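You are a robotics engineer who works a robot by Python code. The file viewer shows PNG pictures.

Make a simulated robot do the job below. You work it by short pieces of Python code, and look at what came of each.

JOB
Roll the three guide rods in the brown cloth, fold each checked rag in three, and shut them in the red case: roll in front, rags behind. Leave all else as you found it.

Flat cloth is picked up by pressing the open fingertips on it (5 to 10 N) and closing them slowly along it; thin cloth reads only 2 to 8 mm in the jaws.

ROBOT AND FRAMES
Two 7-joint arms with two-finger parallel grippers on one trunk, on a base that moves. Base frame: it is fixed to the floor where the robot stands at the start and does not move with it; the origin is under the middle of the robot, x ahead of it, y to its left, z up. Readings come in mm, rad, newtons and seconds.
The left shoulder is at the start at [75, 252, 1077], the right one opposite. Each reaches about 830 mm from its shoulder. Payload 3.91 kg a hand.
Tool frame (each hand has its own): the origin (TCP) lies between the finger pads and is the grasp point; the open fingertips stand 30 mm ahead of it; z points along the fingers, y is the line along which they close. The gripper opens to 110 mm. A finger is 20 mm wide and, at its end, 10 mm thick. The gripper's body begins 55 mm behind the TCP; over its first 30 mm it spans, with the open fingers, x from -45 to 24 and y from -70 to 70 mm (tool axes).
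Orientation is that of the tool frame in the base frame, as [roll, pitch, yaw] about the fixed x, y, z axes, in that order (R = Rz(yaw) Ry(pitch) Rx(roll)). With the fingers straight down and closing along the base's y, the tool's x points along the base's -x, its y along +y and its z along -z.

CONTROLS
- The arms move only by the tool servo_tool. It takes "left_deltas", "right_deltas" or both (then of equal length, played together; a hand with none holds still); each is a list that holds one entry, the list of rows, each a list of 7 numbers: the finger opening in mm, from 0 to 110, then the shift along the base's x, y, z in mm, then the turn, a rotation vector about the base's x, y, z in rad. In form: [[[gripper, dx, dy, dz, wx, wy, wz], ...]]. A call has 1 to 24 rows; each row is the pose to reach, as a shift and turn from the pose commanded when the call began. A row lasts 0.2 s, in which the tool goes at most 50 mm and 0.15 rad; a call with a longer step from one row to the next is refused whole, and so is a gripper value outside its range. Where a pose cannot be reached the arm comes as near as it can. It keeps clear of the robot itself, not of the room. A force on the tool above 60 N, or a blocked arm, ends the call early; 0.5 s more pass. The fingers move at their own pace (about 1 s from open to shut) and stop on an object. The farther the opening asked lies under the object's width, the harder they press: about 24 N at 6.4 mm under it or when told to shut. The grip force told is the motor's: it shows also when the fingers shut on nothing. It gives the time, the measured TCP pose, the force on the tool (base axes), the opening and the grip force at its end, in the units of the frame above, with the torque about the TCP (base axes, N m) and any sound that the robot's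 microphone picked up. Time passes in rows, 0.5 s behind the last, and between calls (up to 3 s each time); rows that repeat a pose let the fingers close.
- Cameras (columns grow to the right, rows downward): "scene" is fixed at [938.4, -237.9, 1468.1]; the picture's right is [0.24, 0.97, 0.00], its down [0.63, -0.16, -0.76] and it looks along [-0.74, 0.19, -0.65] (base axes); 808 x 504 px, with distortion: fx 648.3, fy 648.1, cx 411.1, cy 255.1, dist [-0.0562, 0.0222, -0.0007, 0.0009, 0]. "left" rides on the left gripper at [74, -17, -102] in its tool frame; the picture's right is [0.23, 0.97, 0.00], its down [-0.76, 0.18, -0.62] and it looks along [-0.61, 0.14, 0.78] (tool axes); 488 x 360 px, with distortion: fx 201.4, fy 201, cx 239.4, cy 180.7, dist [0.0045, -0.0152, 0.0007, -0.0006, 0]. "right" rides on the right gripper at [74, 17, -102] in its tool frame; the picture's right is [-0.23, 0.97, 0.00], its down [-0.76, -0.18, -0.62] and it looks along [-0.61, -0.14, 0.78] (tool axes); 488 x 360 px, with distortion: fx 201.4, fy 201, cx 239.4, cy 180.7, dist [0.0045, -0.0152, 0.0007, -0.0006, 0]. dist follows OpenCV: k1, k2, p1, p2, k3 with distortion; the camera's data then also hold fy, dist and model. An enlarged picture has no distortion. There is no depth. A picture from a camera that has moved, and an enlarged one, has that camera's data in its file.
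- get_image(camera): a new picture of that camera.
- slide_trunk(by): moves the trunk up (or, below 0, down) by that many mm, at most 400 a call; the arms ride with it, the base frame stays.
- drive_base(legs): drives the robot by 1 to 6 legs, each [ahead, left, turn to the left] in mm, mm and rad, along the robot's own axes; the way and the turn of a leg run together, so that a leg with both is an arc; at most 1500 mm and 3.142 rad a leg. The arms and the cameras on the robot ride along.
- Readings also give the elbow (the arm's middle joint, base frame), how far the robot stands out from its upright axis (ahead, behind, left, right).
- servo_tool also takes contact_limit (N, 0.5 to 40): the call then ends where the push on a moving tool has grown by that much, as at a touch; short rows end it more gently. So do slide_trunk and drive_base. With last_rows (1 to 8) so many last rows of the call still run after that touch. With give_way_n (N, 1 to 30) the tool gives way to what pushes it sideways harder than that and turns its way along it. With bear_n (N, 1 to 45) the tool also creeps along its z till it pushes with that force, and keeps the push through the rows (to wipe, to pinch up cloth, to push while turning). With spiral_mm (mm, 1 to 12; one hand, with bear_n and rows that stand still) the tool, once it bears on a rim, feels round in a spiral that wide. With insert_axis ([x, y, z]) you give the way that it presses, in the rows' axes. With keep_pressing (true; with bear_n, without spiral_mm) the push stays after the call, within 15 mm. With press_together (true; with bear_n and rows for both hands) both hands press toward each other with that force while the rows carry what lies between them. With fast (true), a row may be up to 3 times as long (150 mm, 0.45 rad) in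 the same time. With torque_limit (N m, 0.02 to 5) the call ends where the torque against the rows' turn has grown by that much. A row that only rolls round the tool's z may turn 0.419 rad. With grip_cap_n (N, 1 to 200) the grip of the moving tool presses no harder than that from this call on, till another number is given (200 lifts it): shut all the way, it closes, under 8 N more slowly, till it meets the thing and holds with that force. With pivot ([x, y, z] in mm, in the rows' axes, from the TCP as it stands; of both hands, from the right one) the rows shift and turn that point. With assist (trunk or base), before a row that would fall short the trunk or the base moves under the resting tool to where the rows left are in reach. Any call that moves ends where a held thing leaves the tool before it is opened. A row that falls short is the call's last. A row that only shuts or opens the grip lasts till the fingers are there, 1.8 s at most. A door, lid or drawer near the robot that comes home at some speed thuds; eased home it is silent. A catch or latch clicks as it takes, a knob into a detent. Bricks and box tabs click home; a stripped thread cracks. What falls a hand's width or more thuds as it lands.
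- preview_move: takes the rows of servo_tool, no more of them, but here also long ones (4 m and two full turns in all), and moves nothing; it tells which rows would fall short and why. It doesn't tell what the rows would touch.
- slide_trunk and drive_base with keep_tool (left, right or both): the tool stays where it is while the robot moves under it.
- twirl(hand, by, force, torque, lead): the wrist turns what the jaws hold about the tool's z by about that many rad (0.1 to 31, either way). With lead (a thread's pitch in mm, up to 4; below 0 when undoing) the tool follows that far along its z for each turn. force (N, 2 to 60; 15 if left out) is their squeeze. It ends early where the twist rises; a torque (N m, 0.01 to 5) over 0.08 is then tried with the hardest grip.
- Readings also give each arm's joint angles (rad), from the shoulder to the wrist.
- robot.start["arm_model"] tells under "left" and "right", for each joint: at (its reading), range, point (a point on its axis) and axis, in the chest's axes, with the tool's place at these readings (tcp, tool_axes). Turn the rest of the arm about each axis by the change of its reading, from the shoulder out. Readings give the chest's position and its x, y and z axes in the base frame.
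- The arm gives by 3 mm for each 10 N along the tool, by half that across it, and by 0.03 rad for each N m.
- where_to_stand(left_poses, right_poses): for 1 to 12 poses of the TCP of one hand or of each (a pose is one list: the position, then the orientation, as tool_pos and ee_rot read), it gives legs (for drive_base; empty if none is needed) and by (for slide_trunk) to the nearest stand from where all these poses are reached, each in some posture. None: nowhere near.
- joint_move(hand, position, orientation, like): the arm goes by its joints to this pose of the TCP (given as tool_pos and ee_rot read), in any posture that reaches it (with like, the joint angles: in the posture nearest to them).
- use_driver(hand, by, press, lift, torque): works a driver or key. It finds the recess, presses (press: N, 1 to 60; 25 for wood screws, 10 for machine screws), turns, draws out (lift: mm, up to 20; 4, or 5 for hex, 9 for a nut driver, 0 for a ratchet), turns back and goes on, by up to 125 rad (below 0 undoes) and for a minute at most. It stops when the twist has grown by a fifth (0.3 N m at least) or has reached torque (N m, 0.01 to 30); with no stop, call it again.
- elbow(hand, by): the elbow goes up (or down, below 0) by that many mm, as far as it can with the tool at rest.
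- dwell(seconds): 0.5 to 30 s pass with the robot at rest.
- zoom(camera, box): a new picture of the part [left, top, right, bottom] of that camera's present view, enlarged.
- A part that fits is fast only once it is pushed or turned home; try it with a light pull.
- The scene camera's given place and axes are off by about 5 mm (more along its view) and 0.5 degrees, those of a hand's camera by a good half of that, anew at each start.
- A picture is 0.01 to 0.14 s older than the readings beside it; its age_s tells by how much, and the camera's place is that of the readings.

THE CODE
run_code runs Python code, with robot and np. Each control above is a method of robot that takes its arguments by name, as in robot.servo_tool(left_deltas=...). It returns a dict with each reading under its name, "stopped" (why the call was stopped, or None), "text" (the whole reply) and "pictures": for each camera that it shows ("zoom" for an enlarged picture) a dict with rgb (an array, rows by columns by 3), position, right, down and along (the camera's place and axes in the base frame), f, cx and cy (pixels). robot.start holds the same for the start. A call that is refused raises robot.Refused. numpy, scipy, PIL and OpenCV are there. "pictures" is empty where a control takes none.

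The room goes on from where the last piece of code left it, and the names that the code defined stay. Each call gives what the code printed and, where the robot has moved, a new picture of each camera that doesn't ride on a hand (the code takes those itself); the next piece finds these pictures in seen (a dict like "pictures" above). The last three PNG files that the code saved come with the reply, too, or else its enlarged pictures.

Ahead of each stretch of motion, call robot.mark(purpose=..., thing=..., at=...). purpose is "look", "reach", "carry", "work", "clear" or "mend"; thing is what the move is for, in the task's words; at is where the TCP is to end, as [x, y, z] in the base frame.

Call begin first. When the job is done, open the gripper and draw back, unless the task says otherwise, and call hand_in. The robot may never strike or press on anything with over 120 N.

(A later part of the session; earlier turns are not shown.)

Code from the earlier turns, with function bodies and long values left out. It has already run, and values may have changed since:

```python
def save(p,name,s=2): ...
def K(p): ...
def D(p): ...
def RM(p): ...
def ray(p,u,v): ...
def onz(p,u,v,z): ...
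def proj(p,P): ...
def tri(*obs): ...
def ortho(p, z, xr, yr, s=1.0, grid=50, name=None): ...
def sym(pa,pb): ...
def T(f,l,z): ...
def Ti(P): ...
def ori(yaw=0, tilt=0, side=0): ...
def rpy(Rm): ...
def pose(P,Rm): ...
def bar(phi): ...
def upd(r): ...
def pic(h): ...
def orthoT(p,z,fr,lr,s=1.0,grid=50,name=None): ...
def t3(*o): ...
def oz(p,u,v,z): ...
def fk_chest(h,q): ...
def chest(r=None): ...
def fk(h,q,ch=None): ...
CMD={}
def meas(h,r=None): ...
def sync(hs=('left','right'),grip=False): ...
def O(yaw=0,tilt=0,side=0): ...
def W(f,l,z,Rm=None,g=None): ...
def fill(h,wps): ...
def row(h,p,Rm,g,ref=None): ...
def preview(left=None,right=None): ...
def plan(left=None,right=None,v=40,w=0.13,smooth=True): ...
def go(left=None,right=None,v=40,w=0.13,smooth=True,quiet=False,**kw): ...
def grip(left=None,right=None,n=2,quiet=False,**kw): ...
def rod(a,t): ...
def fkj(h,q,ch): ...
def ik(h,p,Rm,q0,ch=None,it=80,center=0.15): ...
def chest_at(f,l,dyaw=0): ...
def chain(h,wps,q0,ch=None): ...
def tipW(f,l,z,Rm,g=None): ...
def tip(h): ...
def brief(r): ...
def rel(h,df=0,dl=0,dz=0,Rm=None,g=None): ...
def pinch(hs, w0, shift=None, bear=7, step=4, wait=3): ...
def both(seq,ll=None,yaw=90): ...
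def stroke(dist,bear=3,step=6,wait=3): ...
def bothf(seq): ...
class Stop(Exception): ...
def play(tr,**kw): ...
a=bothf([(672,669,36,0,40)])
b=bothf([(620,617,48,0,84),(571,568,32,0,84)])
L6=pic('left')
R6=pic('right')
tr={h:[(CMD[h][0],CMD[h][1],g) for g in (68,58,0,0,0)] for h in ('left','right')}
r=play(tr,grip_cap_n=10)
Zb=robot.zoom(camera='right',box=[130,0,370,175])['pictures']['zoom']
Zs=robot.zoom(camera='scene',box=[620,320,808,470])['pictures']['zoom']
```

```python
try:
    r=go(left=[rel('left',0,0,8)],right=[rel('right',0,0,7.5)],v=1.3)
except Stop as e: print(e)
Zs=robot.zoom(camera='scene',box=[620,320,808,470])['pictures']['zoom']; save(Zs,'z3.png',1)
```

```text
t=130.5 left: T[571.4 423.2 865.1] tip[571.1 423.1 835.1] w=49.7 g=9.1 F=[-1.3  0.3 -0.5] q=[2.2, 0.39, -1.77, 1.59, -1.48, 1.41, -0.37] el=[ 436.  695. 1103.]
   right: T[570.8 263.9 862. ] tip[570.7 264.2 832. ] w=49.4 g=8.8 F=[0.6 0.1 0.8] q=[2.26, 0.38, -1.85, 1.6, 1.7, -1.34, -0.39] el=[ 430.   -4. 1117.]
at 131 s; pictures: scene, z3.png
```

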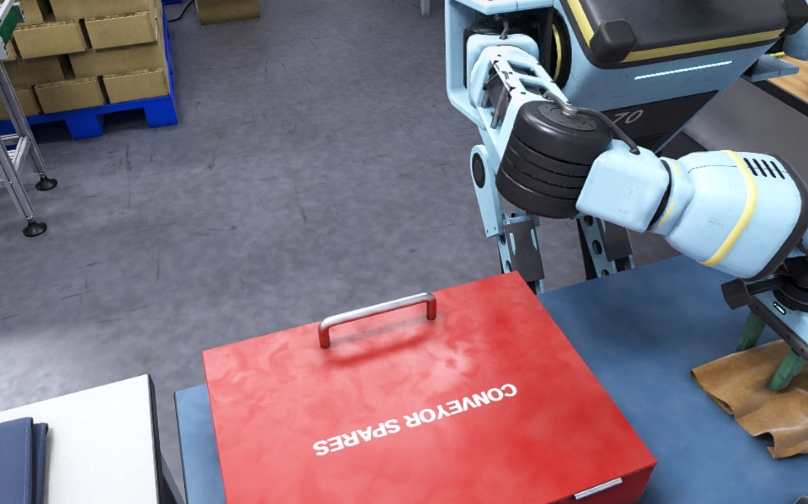

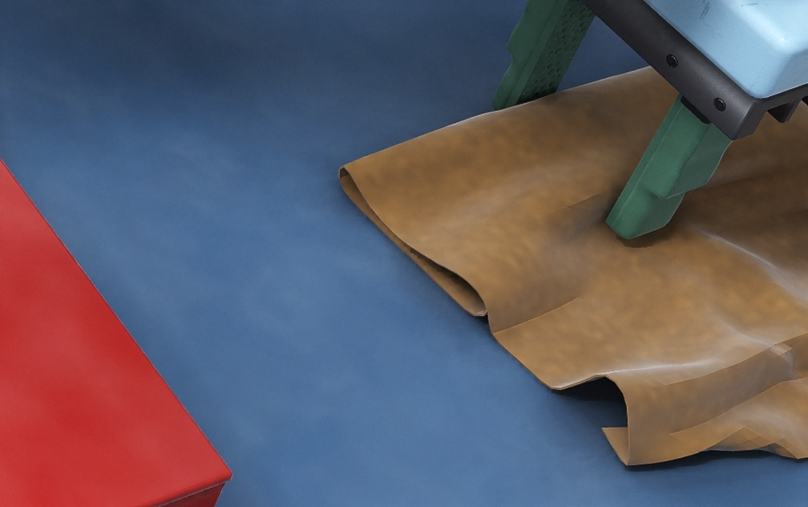

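```python
sync()
robot.mark(purpose='reach',thing='empty ends of the brown cloth roll',at=T(571,478,880).tolist())
r=grip(left=70,right=70,n=1,quiet=True,grip_cap_n=200)
a=bothf([(571,570,30,0,86)]); LL={'left':478,'right':199}; b=bothf([(572,570,28,0,86)])
r=go(**{h:a[h]+b[h] for h in a},v=25)
L6=pic('left'); R6=pic('right')
orthoT(R6,828,(500,720),(120,330),3,name='o1.png');orthoT(L6,831,(500,720),(390,600),3,name='o2.png');
Zs=robot.zoom(camera='scene',box=[620,320,808,470])['pictures']['zoom']; save(Zs,'z3.png',1)
```

```text
t=132.7 left: T[572.4 478.3 882.7] tip[572.7 478.4 852.7] w=85.6 g=0.1 F=[-0.5 -0.1  0.1] q=[2.25, 0.53, -1.78, 1.69, -1.48, 1.43, -0.43] el=[ 416.  741. 1115.]
   right: T[569.4 199.3 880. ] tip[569.5 199.2 850. ] w=86.4 g=0.1 F=[-0.1  0.1 -0.2] q=[2.32, 0.55, -1.88, 1.7, 1.72, -1.36, -0.47] el=[ 407.  -55. 1131.]
at 133 s; pictures: scene, o1.png, o2.png, z3.png
```

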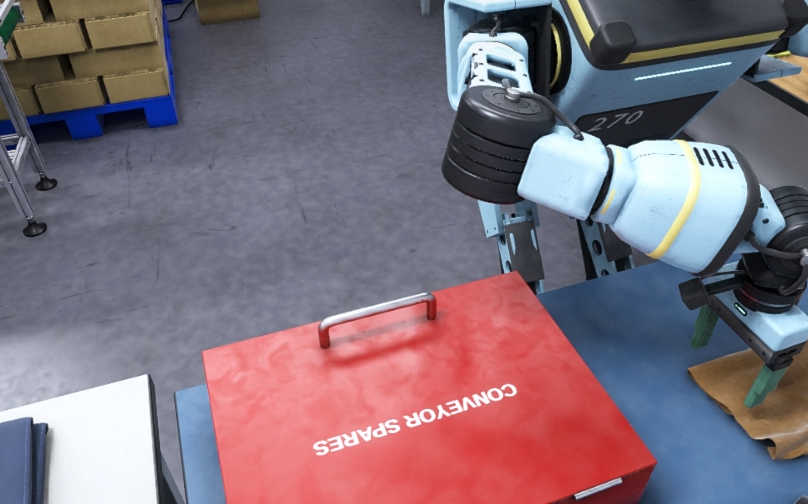

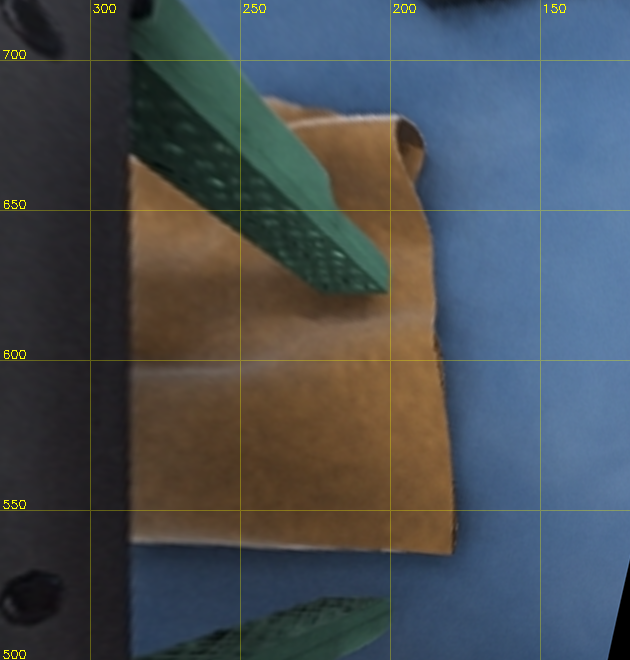

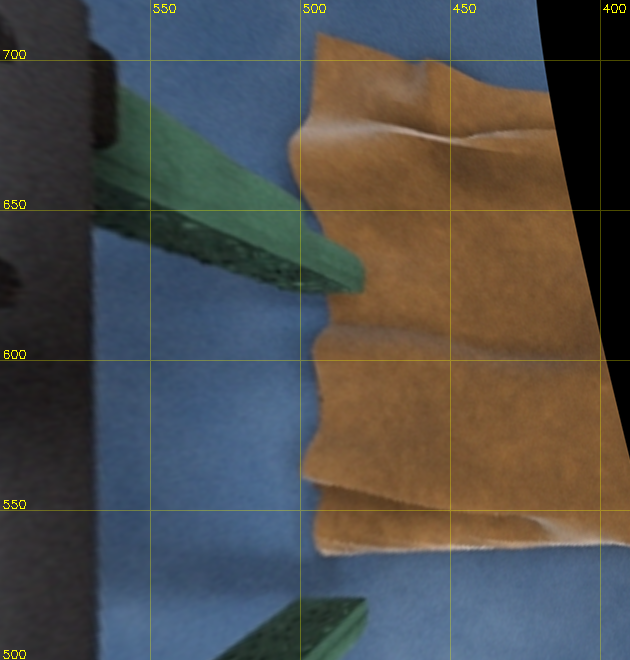

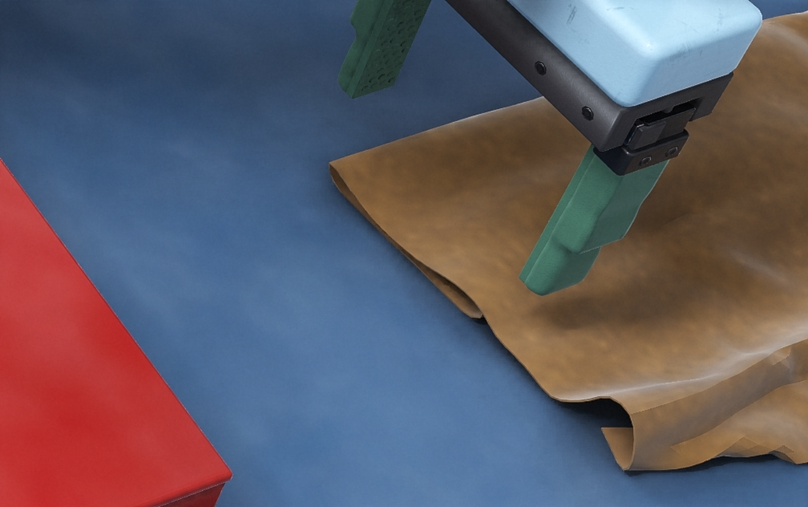

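```python
sync()
r=go(left=[tipW(574,483,842,O(90),90),tipW(574,483,827.3,O(90),90)],right=[tipW(572,193,840,O(90),90),tipW(572,193,824.3,O(90),90)],v=14)
robot.mark(purpose='work',thing='pinch the ends of the brown cloth roll',at=T(572,474,857).tolist())
gs=[80,70,60,50,40,30,20,12,0,0]
tr={h:[(CMD[h][0]+T(-1.5*(90-g)/90,s*10*((90-g)/90)**1.5,0),CMD[h][1],g) for g in gs] for h,s in (('left',-1),('right',1))}
try:
    r=play(tr); brief(r)
except Stop as e: print(e)
Zb=robot.zoom(camera='right',box=[130,20,370,205])['pictures']['zoom']; save(Zb,'z2.png',2)
Za=robot.zoom(camera='left',box=[110,0,370,200])['pictures']['zoom']; save(Za,'z1.png',2)
Zs=robot.zoom(camera='scene',box=[620,320,808,470])['pictures']['zoom']; save(Zs,'z3.png',1)
```

```text
t=133.6 left: T[574.4 482.9 858.1] tip[574.3 482.8 828.1] w=89.6 g=0.0 F=[-0.1  0.   0.6] q=[2.21, 0.54, -1.79, 1.67, -1.5, 1.39, -0.45] el=[ 417.  744. 1100.]
   right: T[571.8 192.9 854.7] tip[571.8 192.8 824.7] w=90.5 g=0.1 F=[ 0.1  0.2 -0.3] q=[2.27, 0.56, -1.89, 1.69, 1.68, -1.33, -0.48] el=[ 408.  -58. 1117.]
t=141.3 left: T[572.4 473.3 858.3] tip[572.3 473.1 828.3] w=4.9 g=12.4 F=[0.4 1.3 2.3] q=[2.21, 0.52, -1.78, 1.67, -1.5, 1.39, -0.43] el=[ 420.  737. 1100.]
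   right: T[570.5 203.1 854.7] tip[570.7 203.  824.7] w=6.5 g=7.9 F=[ 0.3 -0.6  1. ] q=[2.27, 0.53, -1.88, 1.69, 1.67, -1.33, -0.46] el=[ 411.  -52. 1116.]
at 143 s; pictures: scene, z2.png, z1.png, z3.png
```

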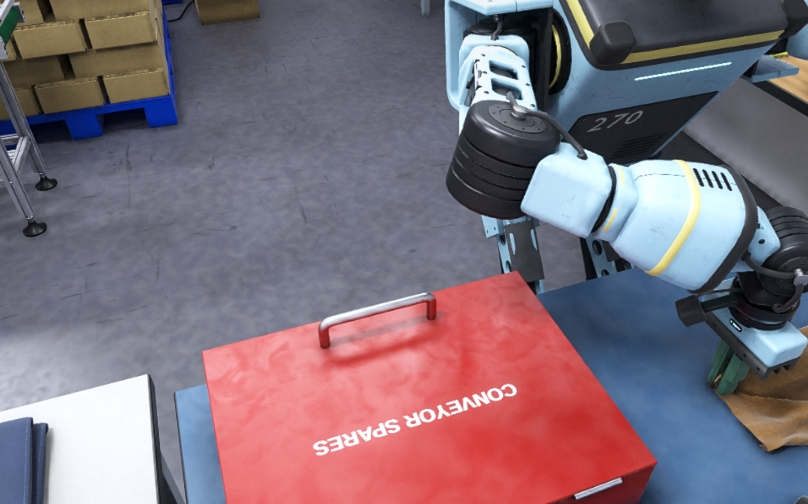

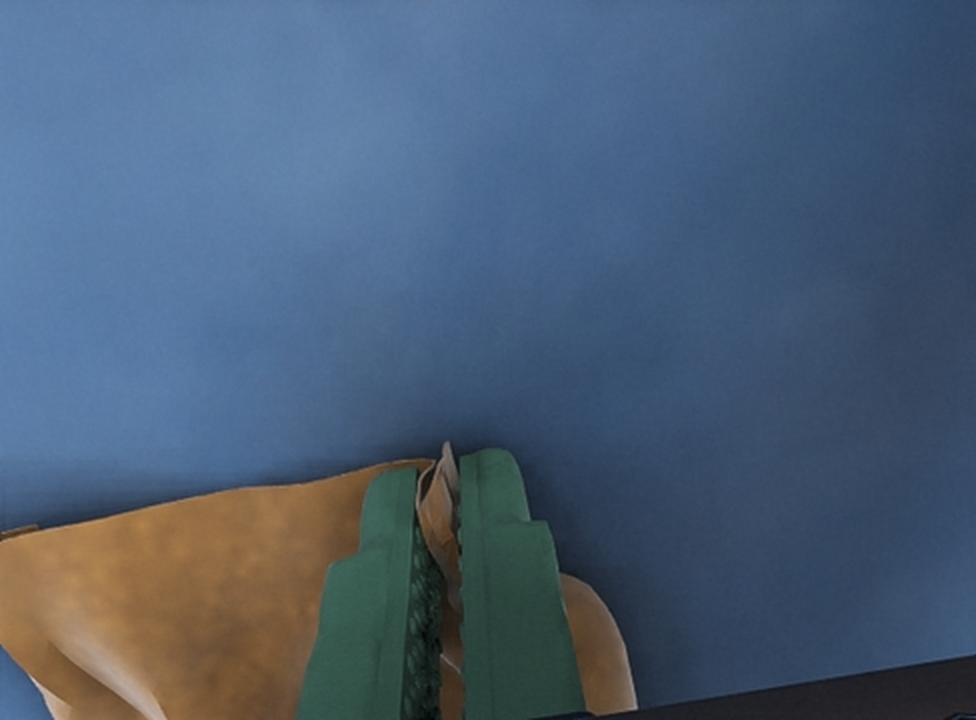

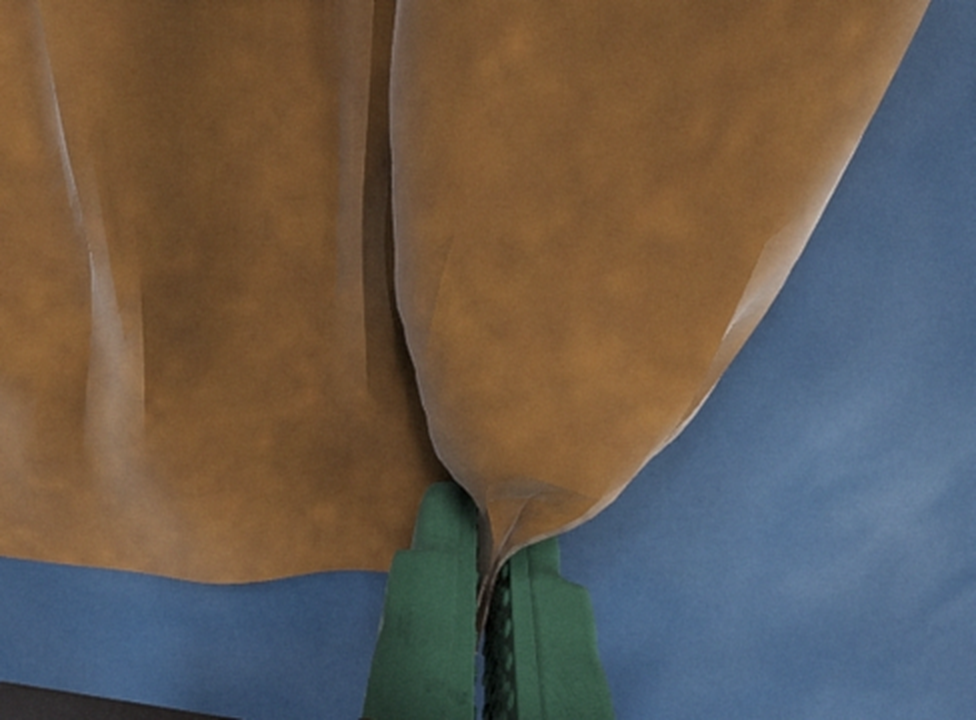

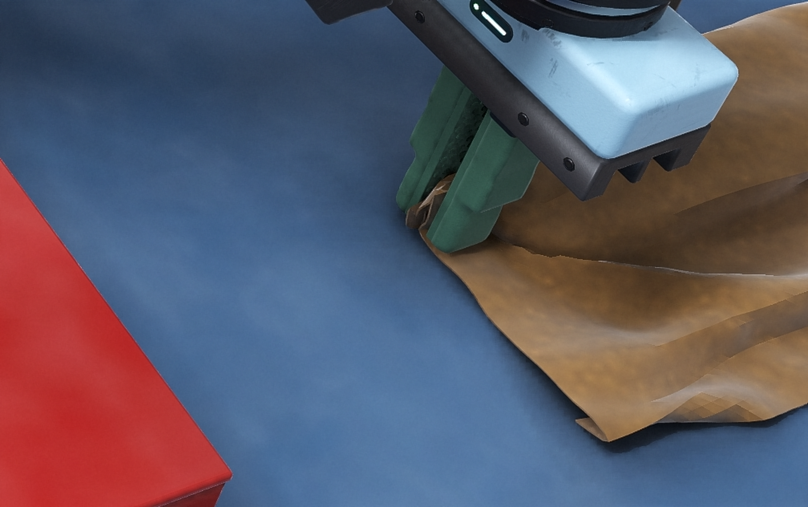

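```python
r=grip(left=0,right=0,n=2)
```

```text
t=143.0 left: T[572.5 473.2 858.5] tip[572.4 473.1 828.5] w=4.3 g=23.7 F=[0.4 0.5 1.1] q=[2.21, 0.52, -1.78, 1.67, -1.5, 1.39, -0.43] el=[ 420.  738. 1100.]
   right: T[570.4 203.1 854.7] tip[570.5 203.  824.7] w=6.5 g=8.5 F=[ 0.3 -0.4  1.3] q=[2.27, 0.53, -1.88, 1.69, 1.67, -1.33, -0.46] el=[ 411.  -52. 1116.]
at 143 s; pictures: scene
```

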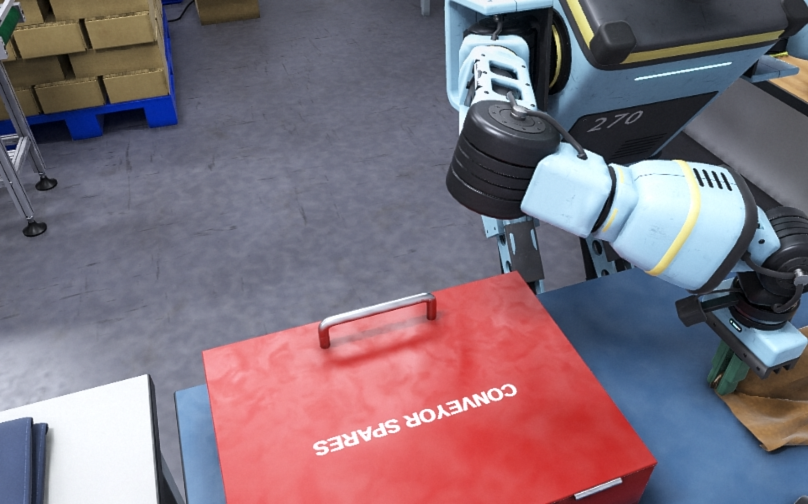

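```python
r=grip(right=0,n=2,grip_cap_n=22)
robot.mark(purpose='work',thing='lift the roll to wind the cloth under it',at=T(572,471,880).tolist())
try:
    r=go(left=[rel('left',0,-2,22)],right=[rel('right',0,2,22)],v=3)
except Stop as e: print(e)
Zs=robot.zoom(camera='scene',box=[620,300,808,470])['pictures']['zoom']; save(Zs,'z3.png',1)
Za=robot.zoom(camera='left',box=[110,0,370,200])['pictures']['zoom']; save(Za,'z1.png',2)
```

```text
t=144.5 left: T[572.4 473.3 858.5] tip[572.3 473.1 828.5] w=4.3 g=24.1 F=[0.4 0.5 1.2] q=[2.21, 0.52, -1.78, 1.67, -1.5, 1.39, -0.43] el=[ 420.  738. 1100.]
   right: T[570.4 203.1 854.7] tip[570.5 203.  824.7] w=6.5 g=8.0 F=[ 0.4 -0.3  1.2] q=[2.27, 0.53, -1.88, 1.69, 1.67, -1.33, -0.46] el=[ 411.  -52. 1116.]
t=146.7 left: T[572.7 471.4 879.4] tip[572.7 471.3 849.4] w=4.3 g=23.6 F=[-0.3 -1.  -2. ] q=[2.23, 0.52, -1.76, 1.67, -1.48, 1.43, -0.43] el=[ 420.  737. 1110.]
   right: T[571.  205.1 876.2] tip[571.1 204.9 846.2] w=6.5 g=8.3 F=[-0.5  0.2 -1.3] q=[2.31, 0.53, -1.87, 1.69, 1.71, -1.35, -0.46] el=[ 410.  -50. 1129.]
at 147 s; pictures: scene, z3.png, z1.png
```

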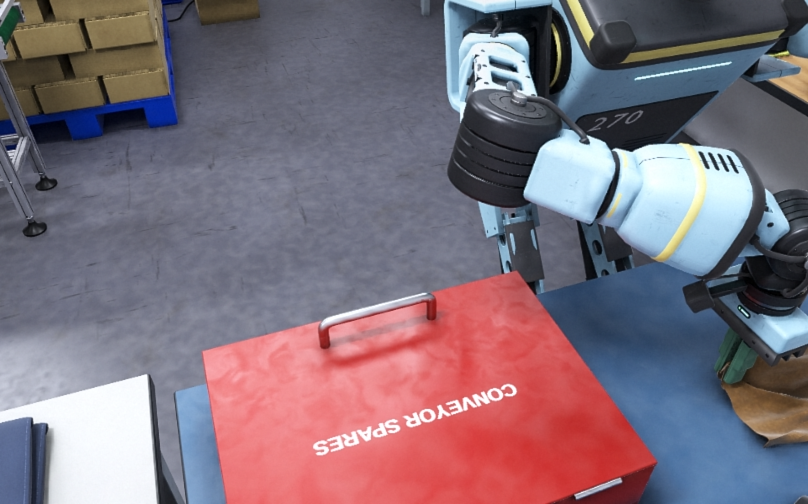

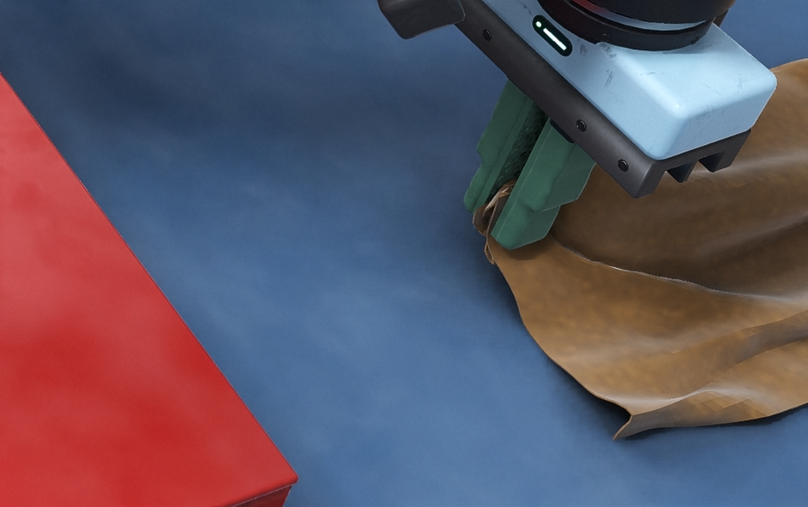

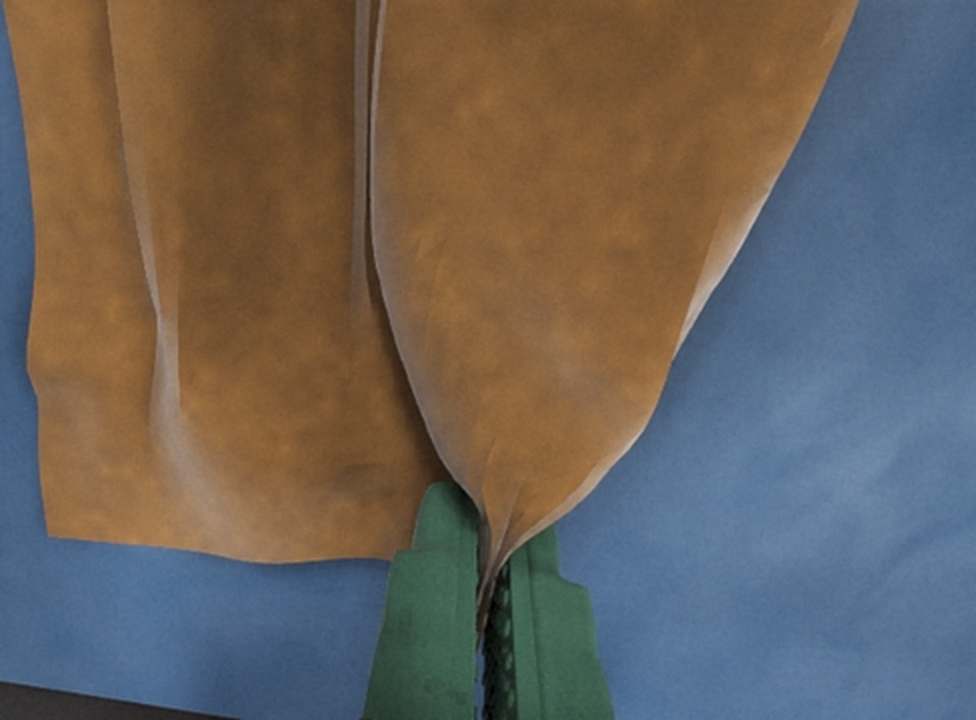

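```python
try:
    r=go(left=[rel('left',0,0,18)],right=[rel('right',0,0,18)],v=3)
except Stop as e: print(e)
Zs=robot.zoom(camera='scene',box=[620,300,808,470])['pictures']['zoom']; save(Zs,'z3.png',1)
Za=robot.zoom(camera='left',box=[110,0,370,200])['pictures']['zoom']; save(Za,'z1.png',2)
Zb=robot.zoom(camera='right',box=[130,20,370,205])['pictures']['zoom']; save(Zb,'z2.png',2)
```

```text
t=148.7 left: T[572.1 470.8 896.8] tip[572.  470.7 866.8] w=4.3 g=24.4 F=[-0.3 -1.1 -3.5] q=[2.26, 0.52, -1.74, 1.67, -1.45, 1.46, -0.43] el=[ 419.  737. 1118.]
   right: T[571.1 205.  894.2] tip[571.2 204.8 864.2] w=6.5 g=7.6 F=[-0.1  0.5 -1.1] q=[2.33, 0.53, -1.85, 1.69, 1.74, -1.39, -0.47] el=[ 408.  -51. 1136.]
at 149 s; pictures: scene, z3.png, z1.png, z2.png
```

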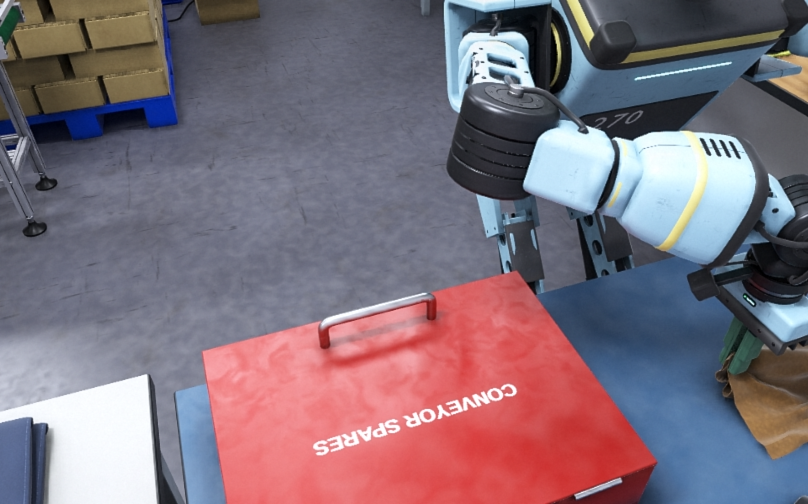

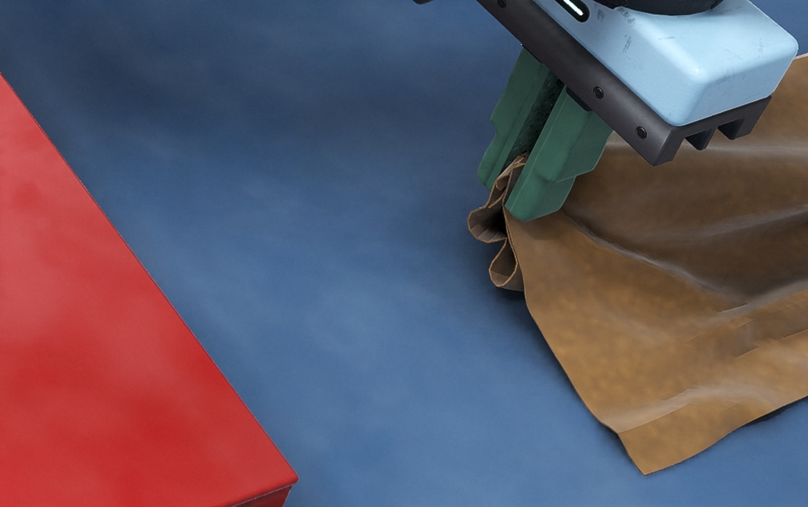

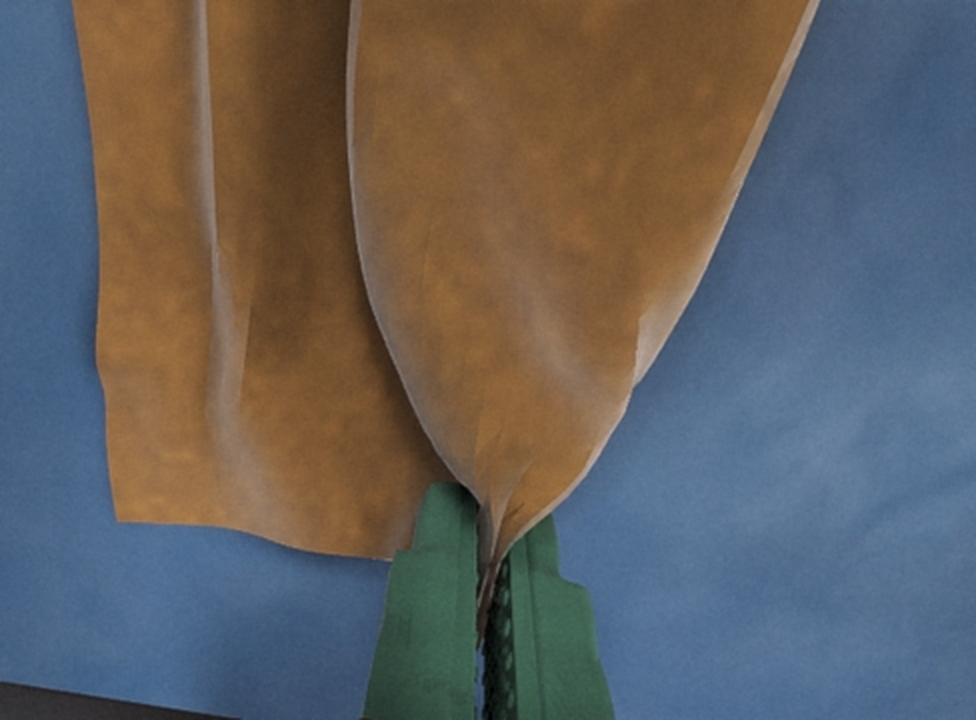

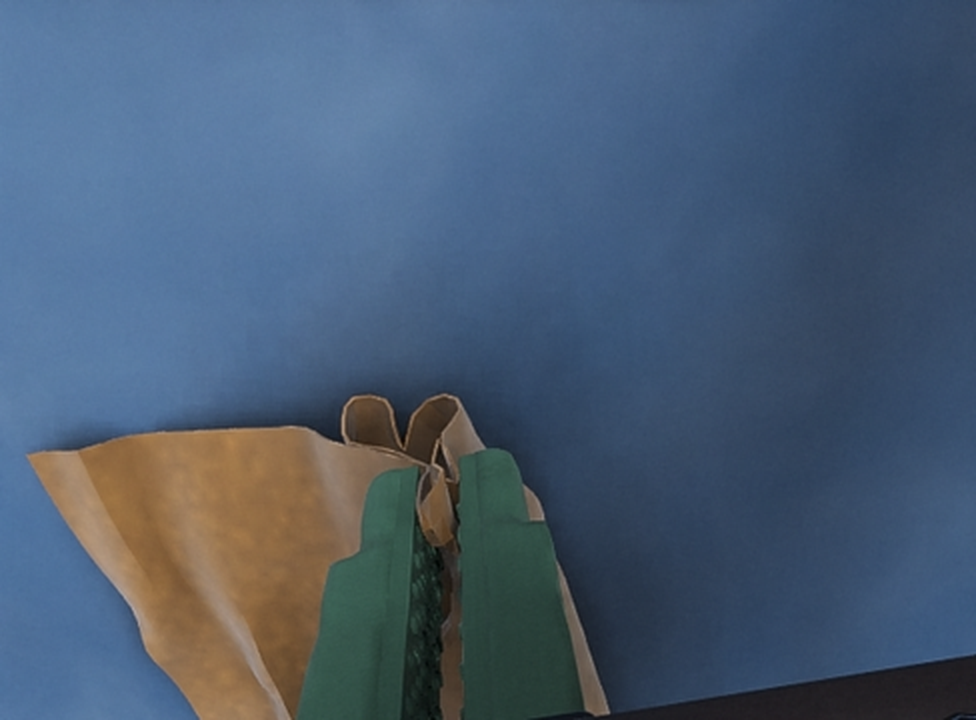

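```python
for k in range(2):
    try:
        r=go(right=[rel('right',0,0,10)],v=2.5)
    except Stop as e: print(e); break
    if r['right_contact_force'][2]<-3.2: break
Zs=robot.zoom(camera='scene',box=[680,320,808,440])['pictures']['zoom']; save(Zs,'z3.png',1)
Za=robot.zoom(camera='left',box=[110,0,370,200])['pictures']['zoom']; save(Za,'z1.png',2)
Zb=robot.zoom(camera='right',box=[170,70,310,175])['pictures']['zoom']; save(Zb,'z2.png',2)
```

```text
t=149.7 left: T[572.3 470.8 896.8] tip[572.3 470.8 866.8] w=4.3 g=24.1 F=[-0.4 -1.1 -3.5] q=[2.26, 0.52, -1.74, 1.67, -1.45, 1.46, -0.43] el=[ 418.  737. 1118.]
   right: T[570.8 205.4 904.2] tip[571.  205.3 874.2] w=6.5 g=7.5 F=[-0.4  0.5 -1. ] q=[2.34, 0.54, -1.84, 1.69, 1.75, -1.4, -0.47] el=[ 407.  -52. 1140.]
t=150.8 left: T[572.3 470.7 896.8] tip[572.3 470.7 866.8] w=4.3 g=24.5 F=[-0.6 -1.  -3.4] q=[2.26, 0.52, -1.74, 1.67, -1.45, 1.46, -0.43] el=[ 419.  737. 1118.]
   right: T[571.4 205.  914.5] tip[571.5 204.9 884.5] w=6.2 g=7.4 F=[-0.3  0.7 -1.2] q=[2.36, 0.54, -1.83, 1.69, 1.76, -1.42, -0.47] el=[ 406.  -53. 1144.]
at 151 s; pictures: scene, z3.png, z1.png, z2.png
```

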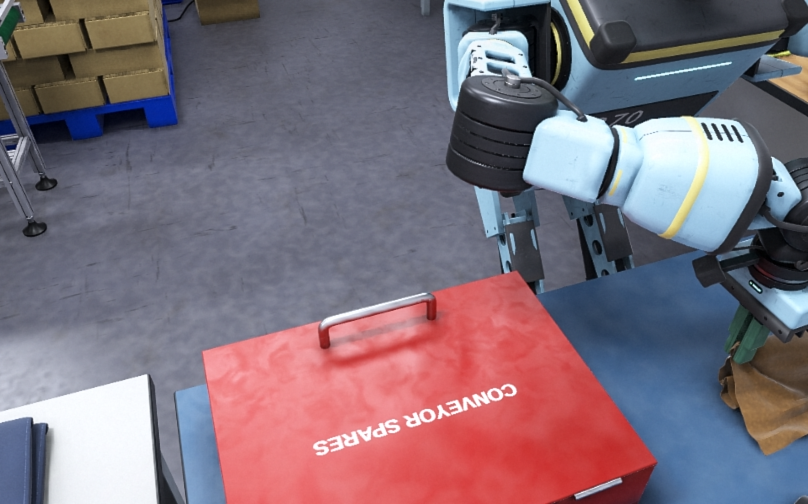

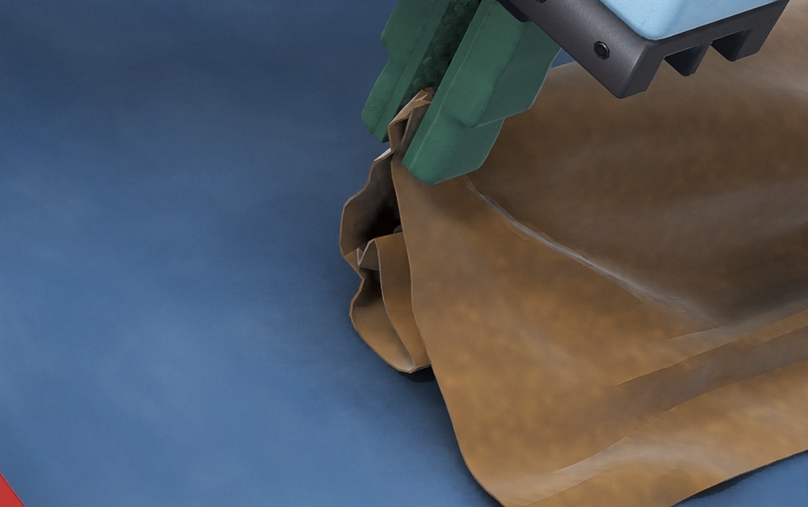

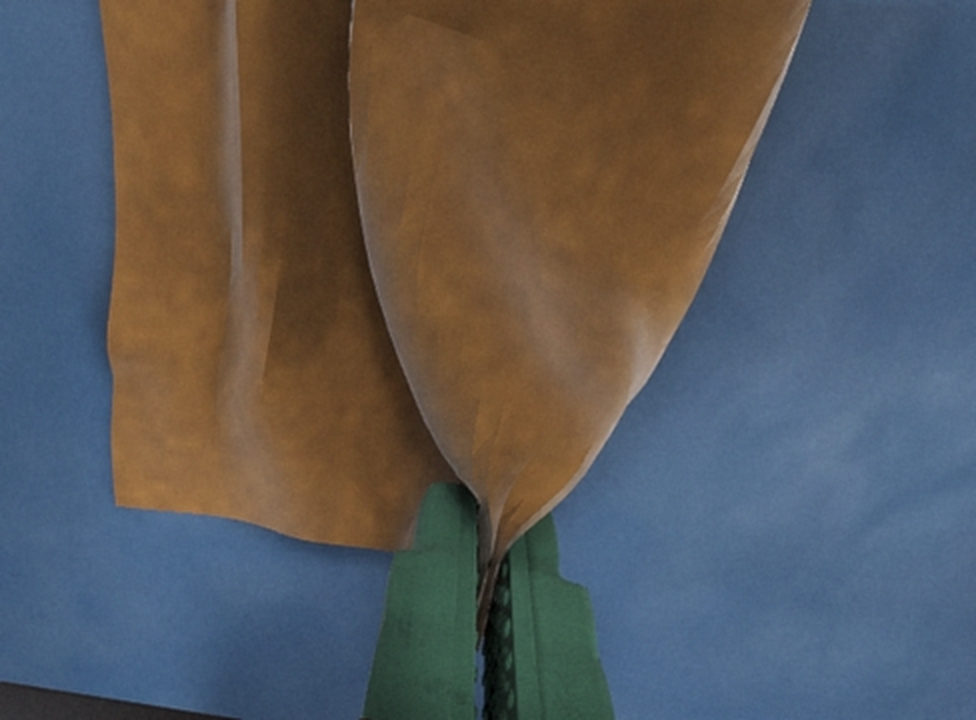

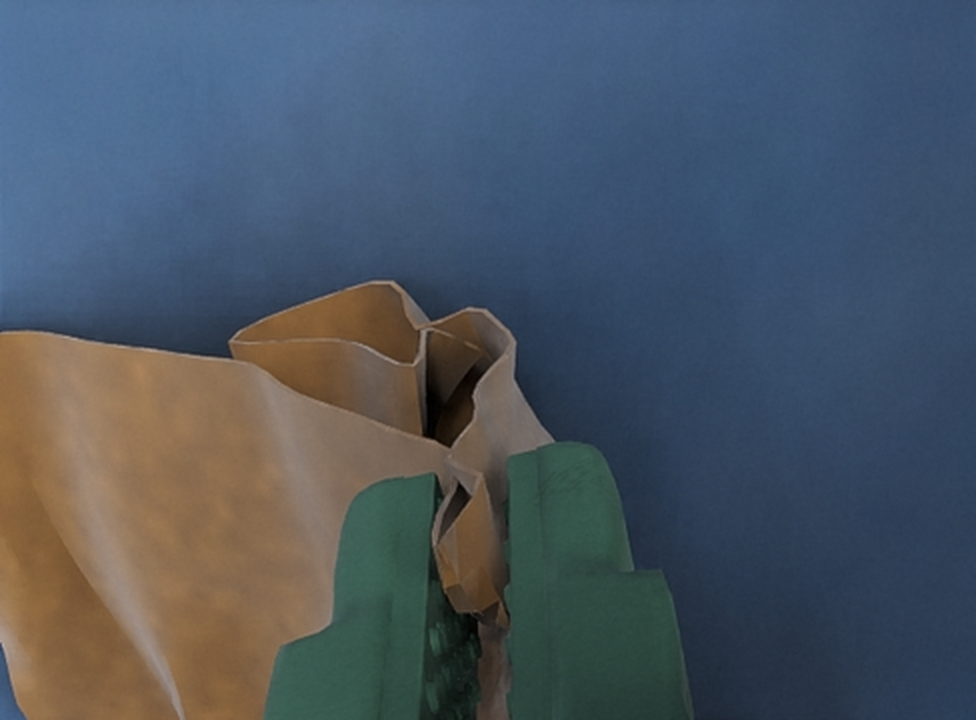

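```python
sync(['right'])
robot.mark(purpose='mend',thing='regrip the roll near its middle',at=T(572,318,895).tolist())
r=go(right=[tipW(585,204,862,O(90),0),tipW(596,202,840,O(90),0)],v=12,quiet=True,grip_cap_n=200)
r=grip(right=30,n=1,quiet=True)
seq=[tipW(594,204,875,O(90),60),tipW(580,265,895,O(90,0,4),100),tipW(572,318,885,O(90,0,8),100)]
preview(right=seq+[tipW(572,325,826,O(90,0,8))])
r=go(right=seq,v=25)
R6=pic('right'); save(R6,'r.png')
orthoT(R6,845,(480,720),(220,480),3,name='o1.png')
Zs=robot.zoom(camera='scene',box=[660,320,808,460])['pictures']['zoom']; save(Zs,'z3.png',1)
```

```text
every row is in reach
t=155.5 left: T[572.2 470.8 896.9] tip[572.1 470.6 866.9] w=4.3 g=23.9 F=[-0.3 -0.7 -2.7] q=[2.26, 0.52, -1.75, 1.67, -1.45, 1.45, -0.43] el=[ 418.  737. 1120.]
   right: T[571.2 313.8 914.5] tip[571.  318.1 884.8] w=100.4 g=0.0 F=[ 0.   0.1 -0.5] q=[2.3, 0.33, -1.76, 1.56, 1.81, -1.32, -0.39] el=[ 433.   13. 1135.]
at 156 s; pictures: scene, r.png, o1.png, z3.png
```

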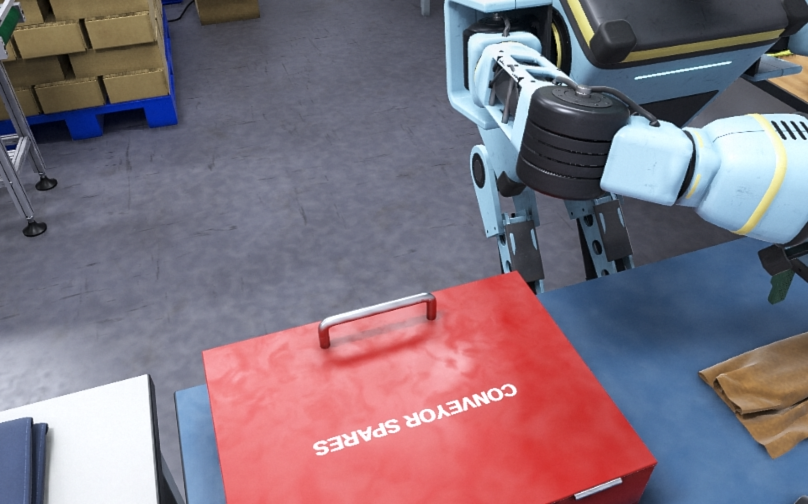

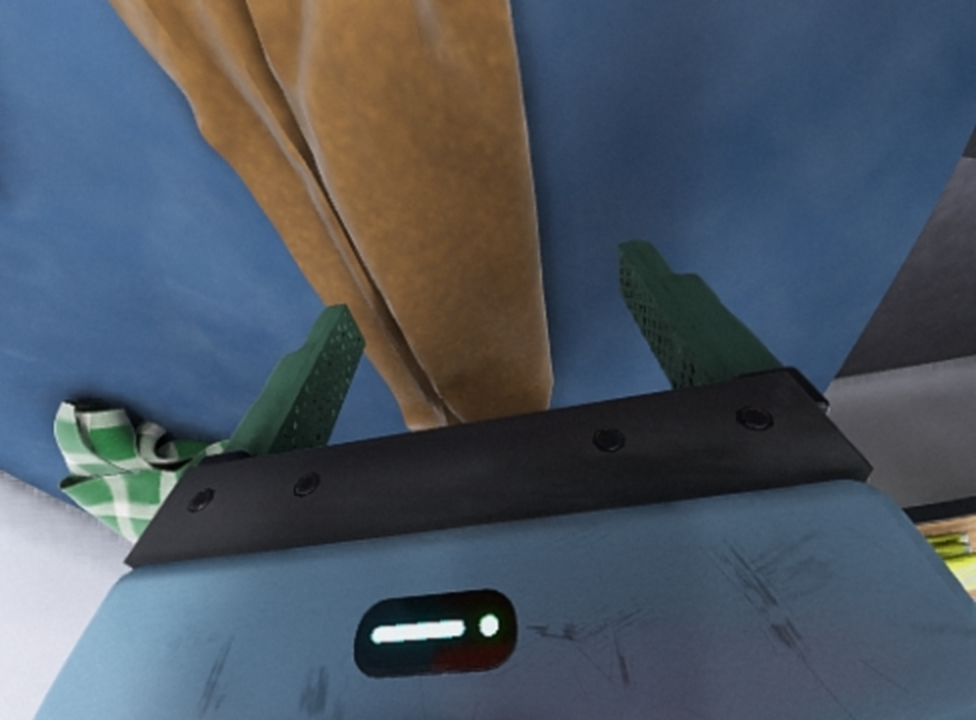

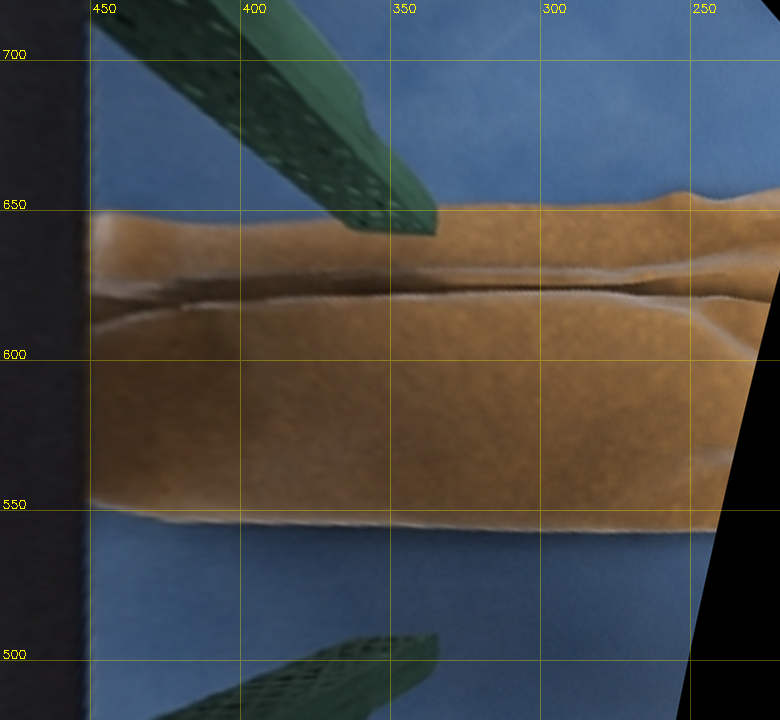

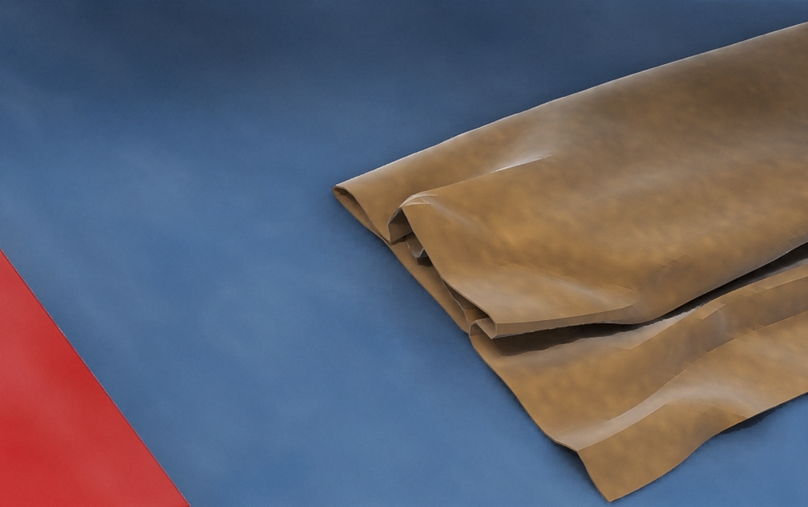

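```python
sync()
RG=O(90,0,10)
r=go(right=[tipW(572,330,865,RG,70)],left=[rel('left',0,-1.5,10)],v=8,quiet=True)
r=go(right=[tipW(572,336,826,RG,70)],v=5,contact_limit=4)
Zs=robot.zoom(camera='scene',box=[660,320,808,460])['pictures']['zoom']; save(Zs,'z3.png',1)
if tip('right')[2]<830:
    try:
        tr={'right':[(CMD['right'][0],CMD['right'][1],g) for g in (60,0,0,0)]}
        r=play(tr,grip_cap_n=12); brief(r)
    except Stop as e: print(e)
Zb=robot.zoom(camera='right',box=[130,0,370,190])['pictures']['zoom']; save(Zb,'z2.png',2)
```

```text
t=162.2 left: T[572.7 469.3 907.1] tip[572.6 469.2 877.1] w=4.3 g=24.1 F=[-0.6 -0.7 -3.7] q=[2.28, 0.52, -1.74, 1.67, -1.43, 1.47, -0.43] el=[ 419.  736. 1124.]
   right: T[572.  330.2 856.3] tip[572.2 335.5 826.8] w=70.5 g=0.2 F=[0.3 0.1 2.2] q=[2.21, 0.29, -1.8, 1.54, 1.72, -1.2, -0.37] el=[ 439.   24. 1103.]
t=164.4 left: T[572.9 469.5 907. ] tip[572.9 469.4 877. ] w=4.3 g=24.1 F=[-0.6 -0.4 -3.7] q=[2.28, 0.52, -1.74, 1.67, -1.43, 1.47, -0.43] el=[ 418.  736. 1124.]
   right: T[572.  330.7 856. ] tip[572.3 336.  826.5] w=49.7 g=11.2 F=[1.1 0.6 0.8] q=[2.21, 0.3, -1.8, 1.54, 1.72, -1.2, -0.36] el=[ 439.   24. 1102.]
at 165 s; pictures: scene, z3.png, z2.png
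```

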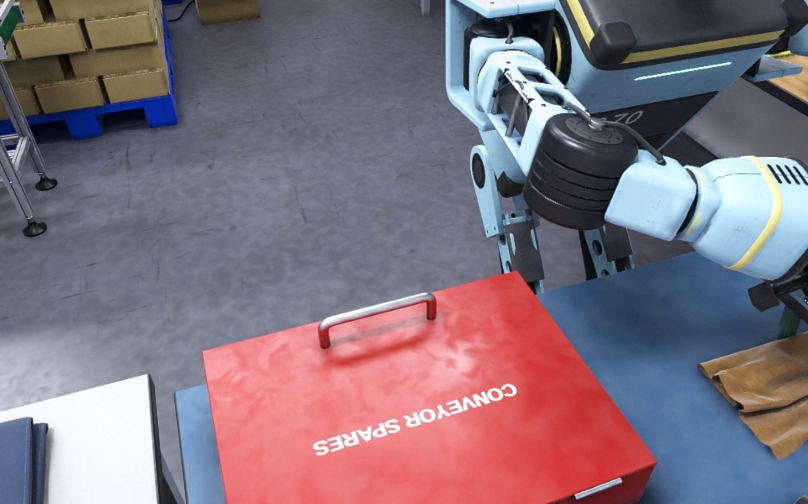

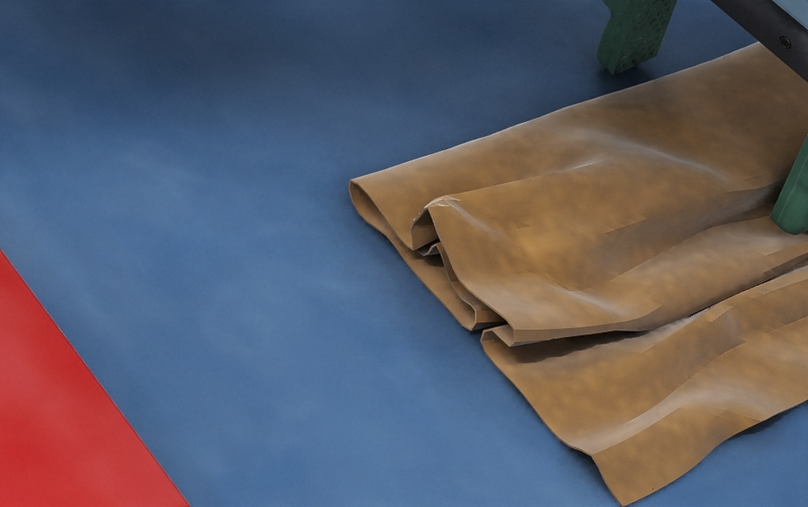

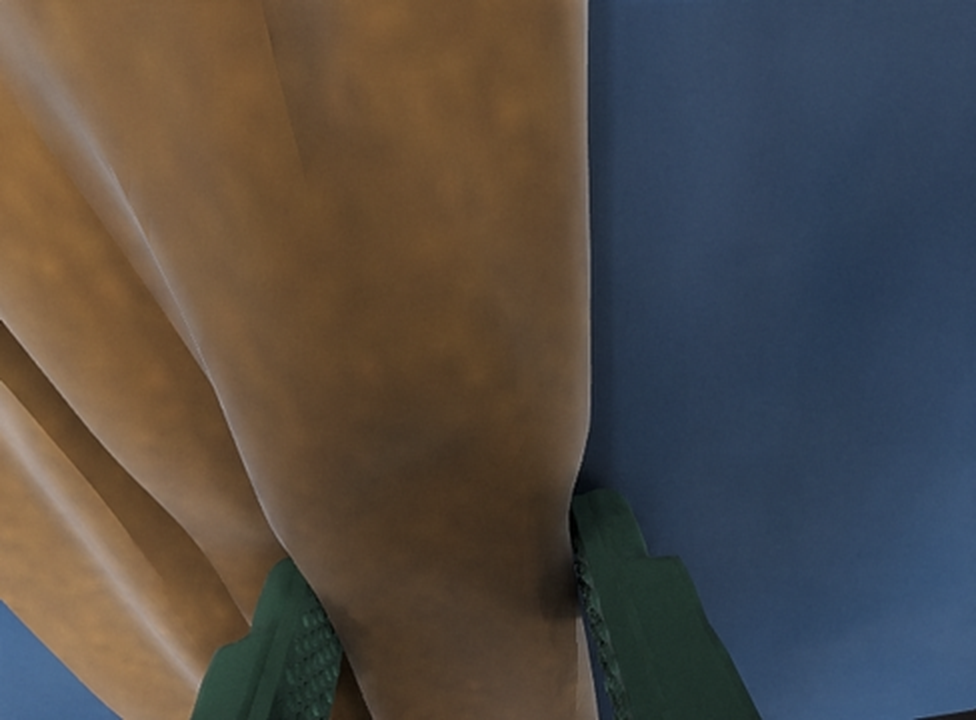

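```python
try:
    r=grip(right=0,n=2,grip_cap_n=18)
    r=go(right=[rel('right',0,0,6)],v=1.5)
    r=go(right=[rel('right',0,0,7)],v=1.5)
except Stop as e: print(e)
Zs=robot.zoom(camera='scene',box=[660,320,808,460])['pictures']['zoom']; save(Zs,'z3.png',1)
Zb=robot.zoom(camera='right',box=[130,0,370,190])['pictures']['zoom']; save(Zb,'z2.png',2)
```

```text
t=168.4 left: T[572.7 469.3 907.4] tip[572.6 469.2 877.4] w=4.3 g=23.7 F=[-0.3 -0.2 -2.5] q=[2.28, 0.52, -1.74, 1.67, -1.43, 1.47, -0.43] el=[ 418.  736. 1124.]
   right: T[572.2 330.4 856. ] tip[572.4 335.7 826.5] w=49.4 g=19.0 F=[ 0.3 -0.1  0.2] q=[2.21, 0.3, -1.8, 1.54, 1.72, -1.2, -0.37] el=[ 439.   24. 1102.]
t=169.4 left: T[572.5 469.4 908.2] tip[572.5 469.4 878.2] w=4.3 g=24.0 F=[-0.5 -0.  -2. ] q=[2.28, 0.52, -1.74, 1.67, -1.43, 1.47, -0.43] el=[ 418.  736. 1125.]
   right: T[571.5 330.5 861.6] tip[571.7 335.8 832.1] w=48.1 g=15.3 F=[-0.8 -0.5  1.6] q=[2.21, 0.3, -1.8, 1.54, 1.73, -1.21, -0.36] el=[ 439.   24. 1105.]
t=171.0 left: T[572.7 469.4 908.3] tip[572.7 469.3 878.3] w=4.3 g=23.9 F=[-0.4 -0.3 -1.8] q=[2.28, 0.52, -1.74, 1.67, -1.43, 1.47, -0.43] el=[ 418.  736. 1125.]
   right: T[572.  330.3 870.4] tip[572.1 335.7 840.9] w=21.1 g=2.9 F=[0.7 0.3 3. ] q=[2.22, 0.3, -1.78, 1.54, 1.74, -1.23, -0.36] el=[ 438.   23. 1108.]
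at 171 s; pictures: scene, z3.png, z2.png
```

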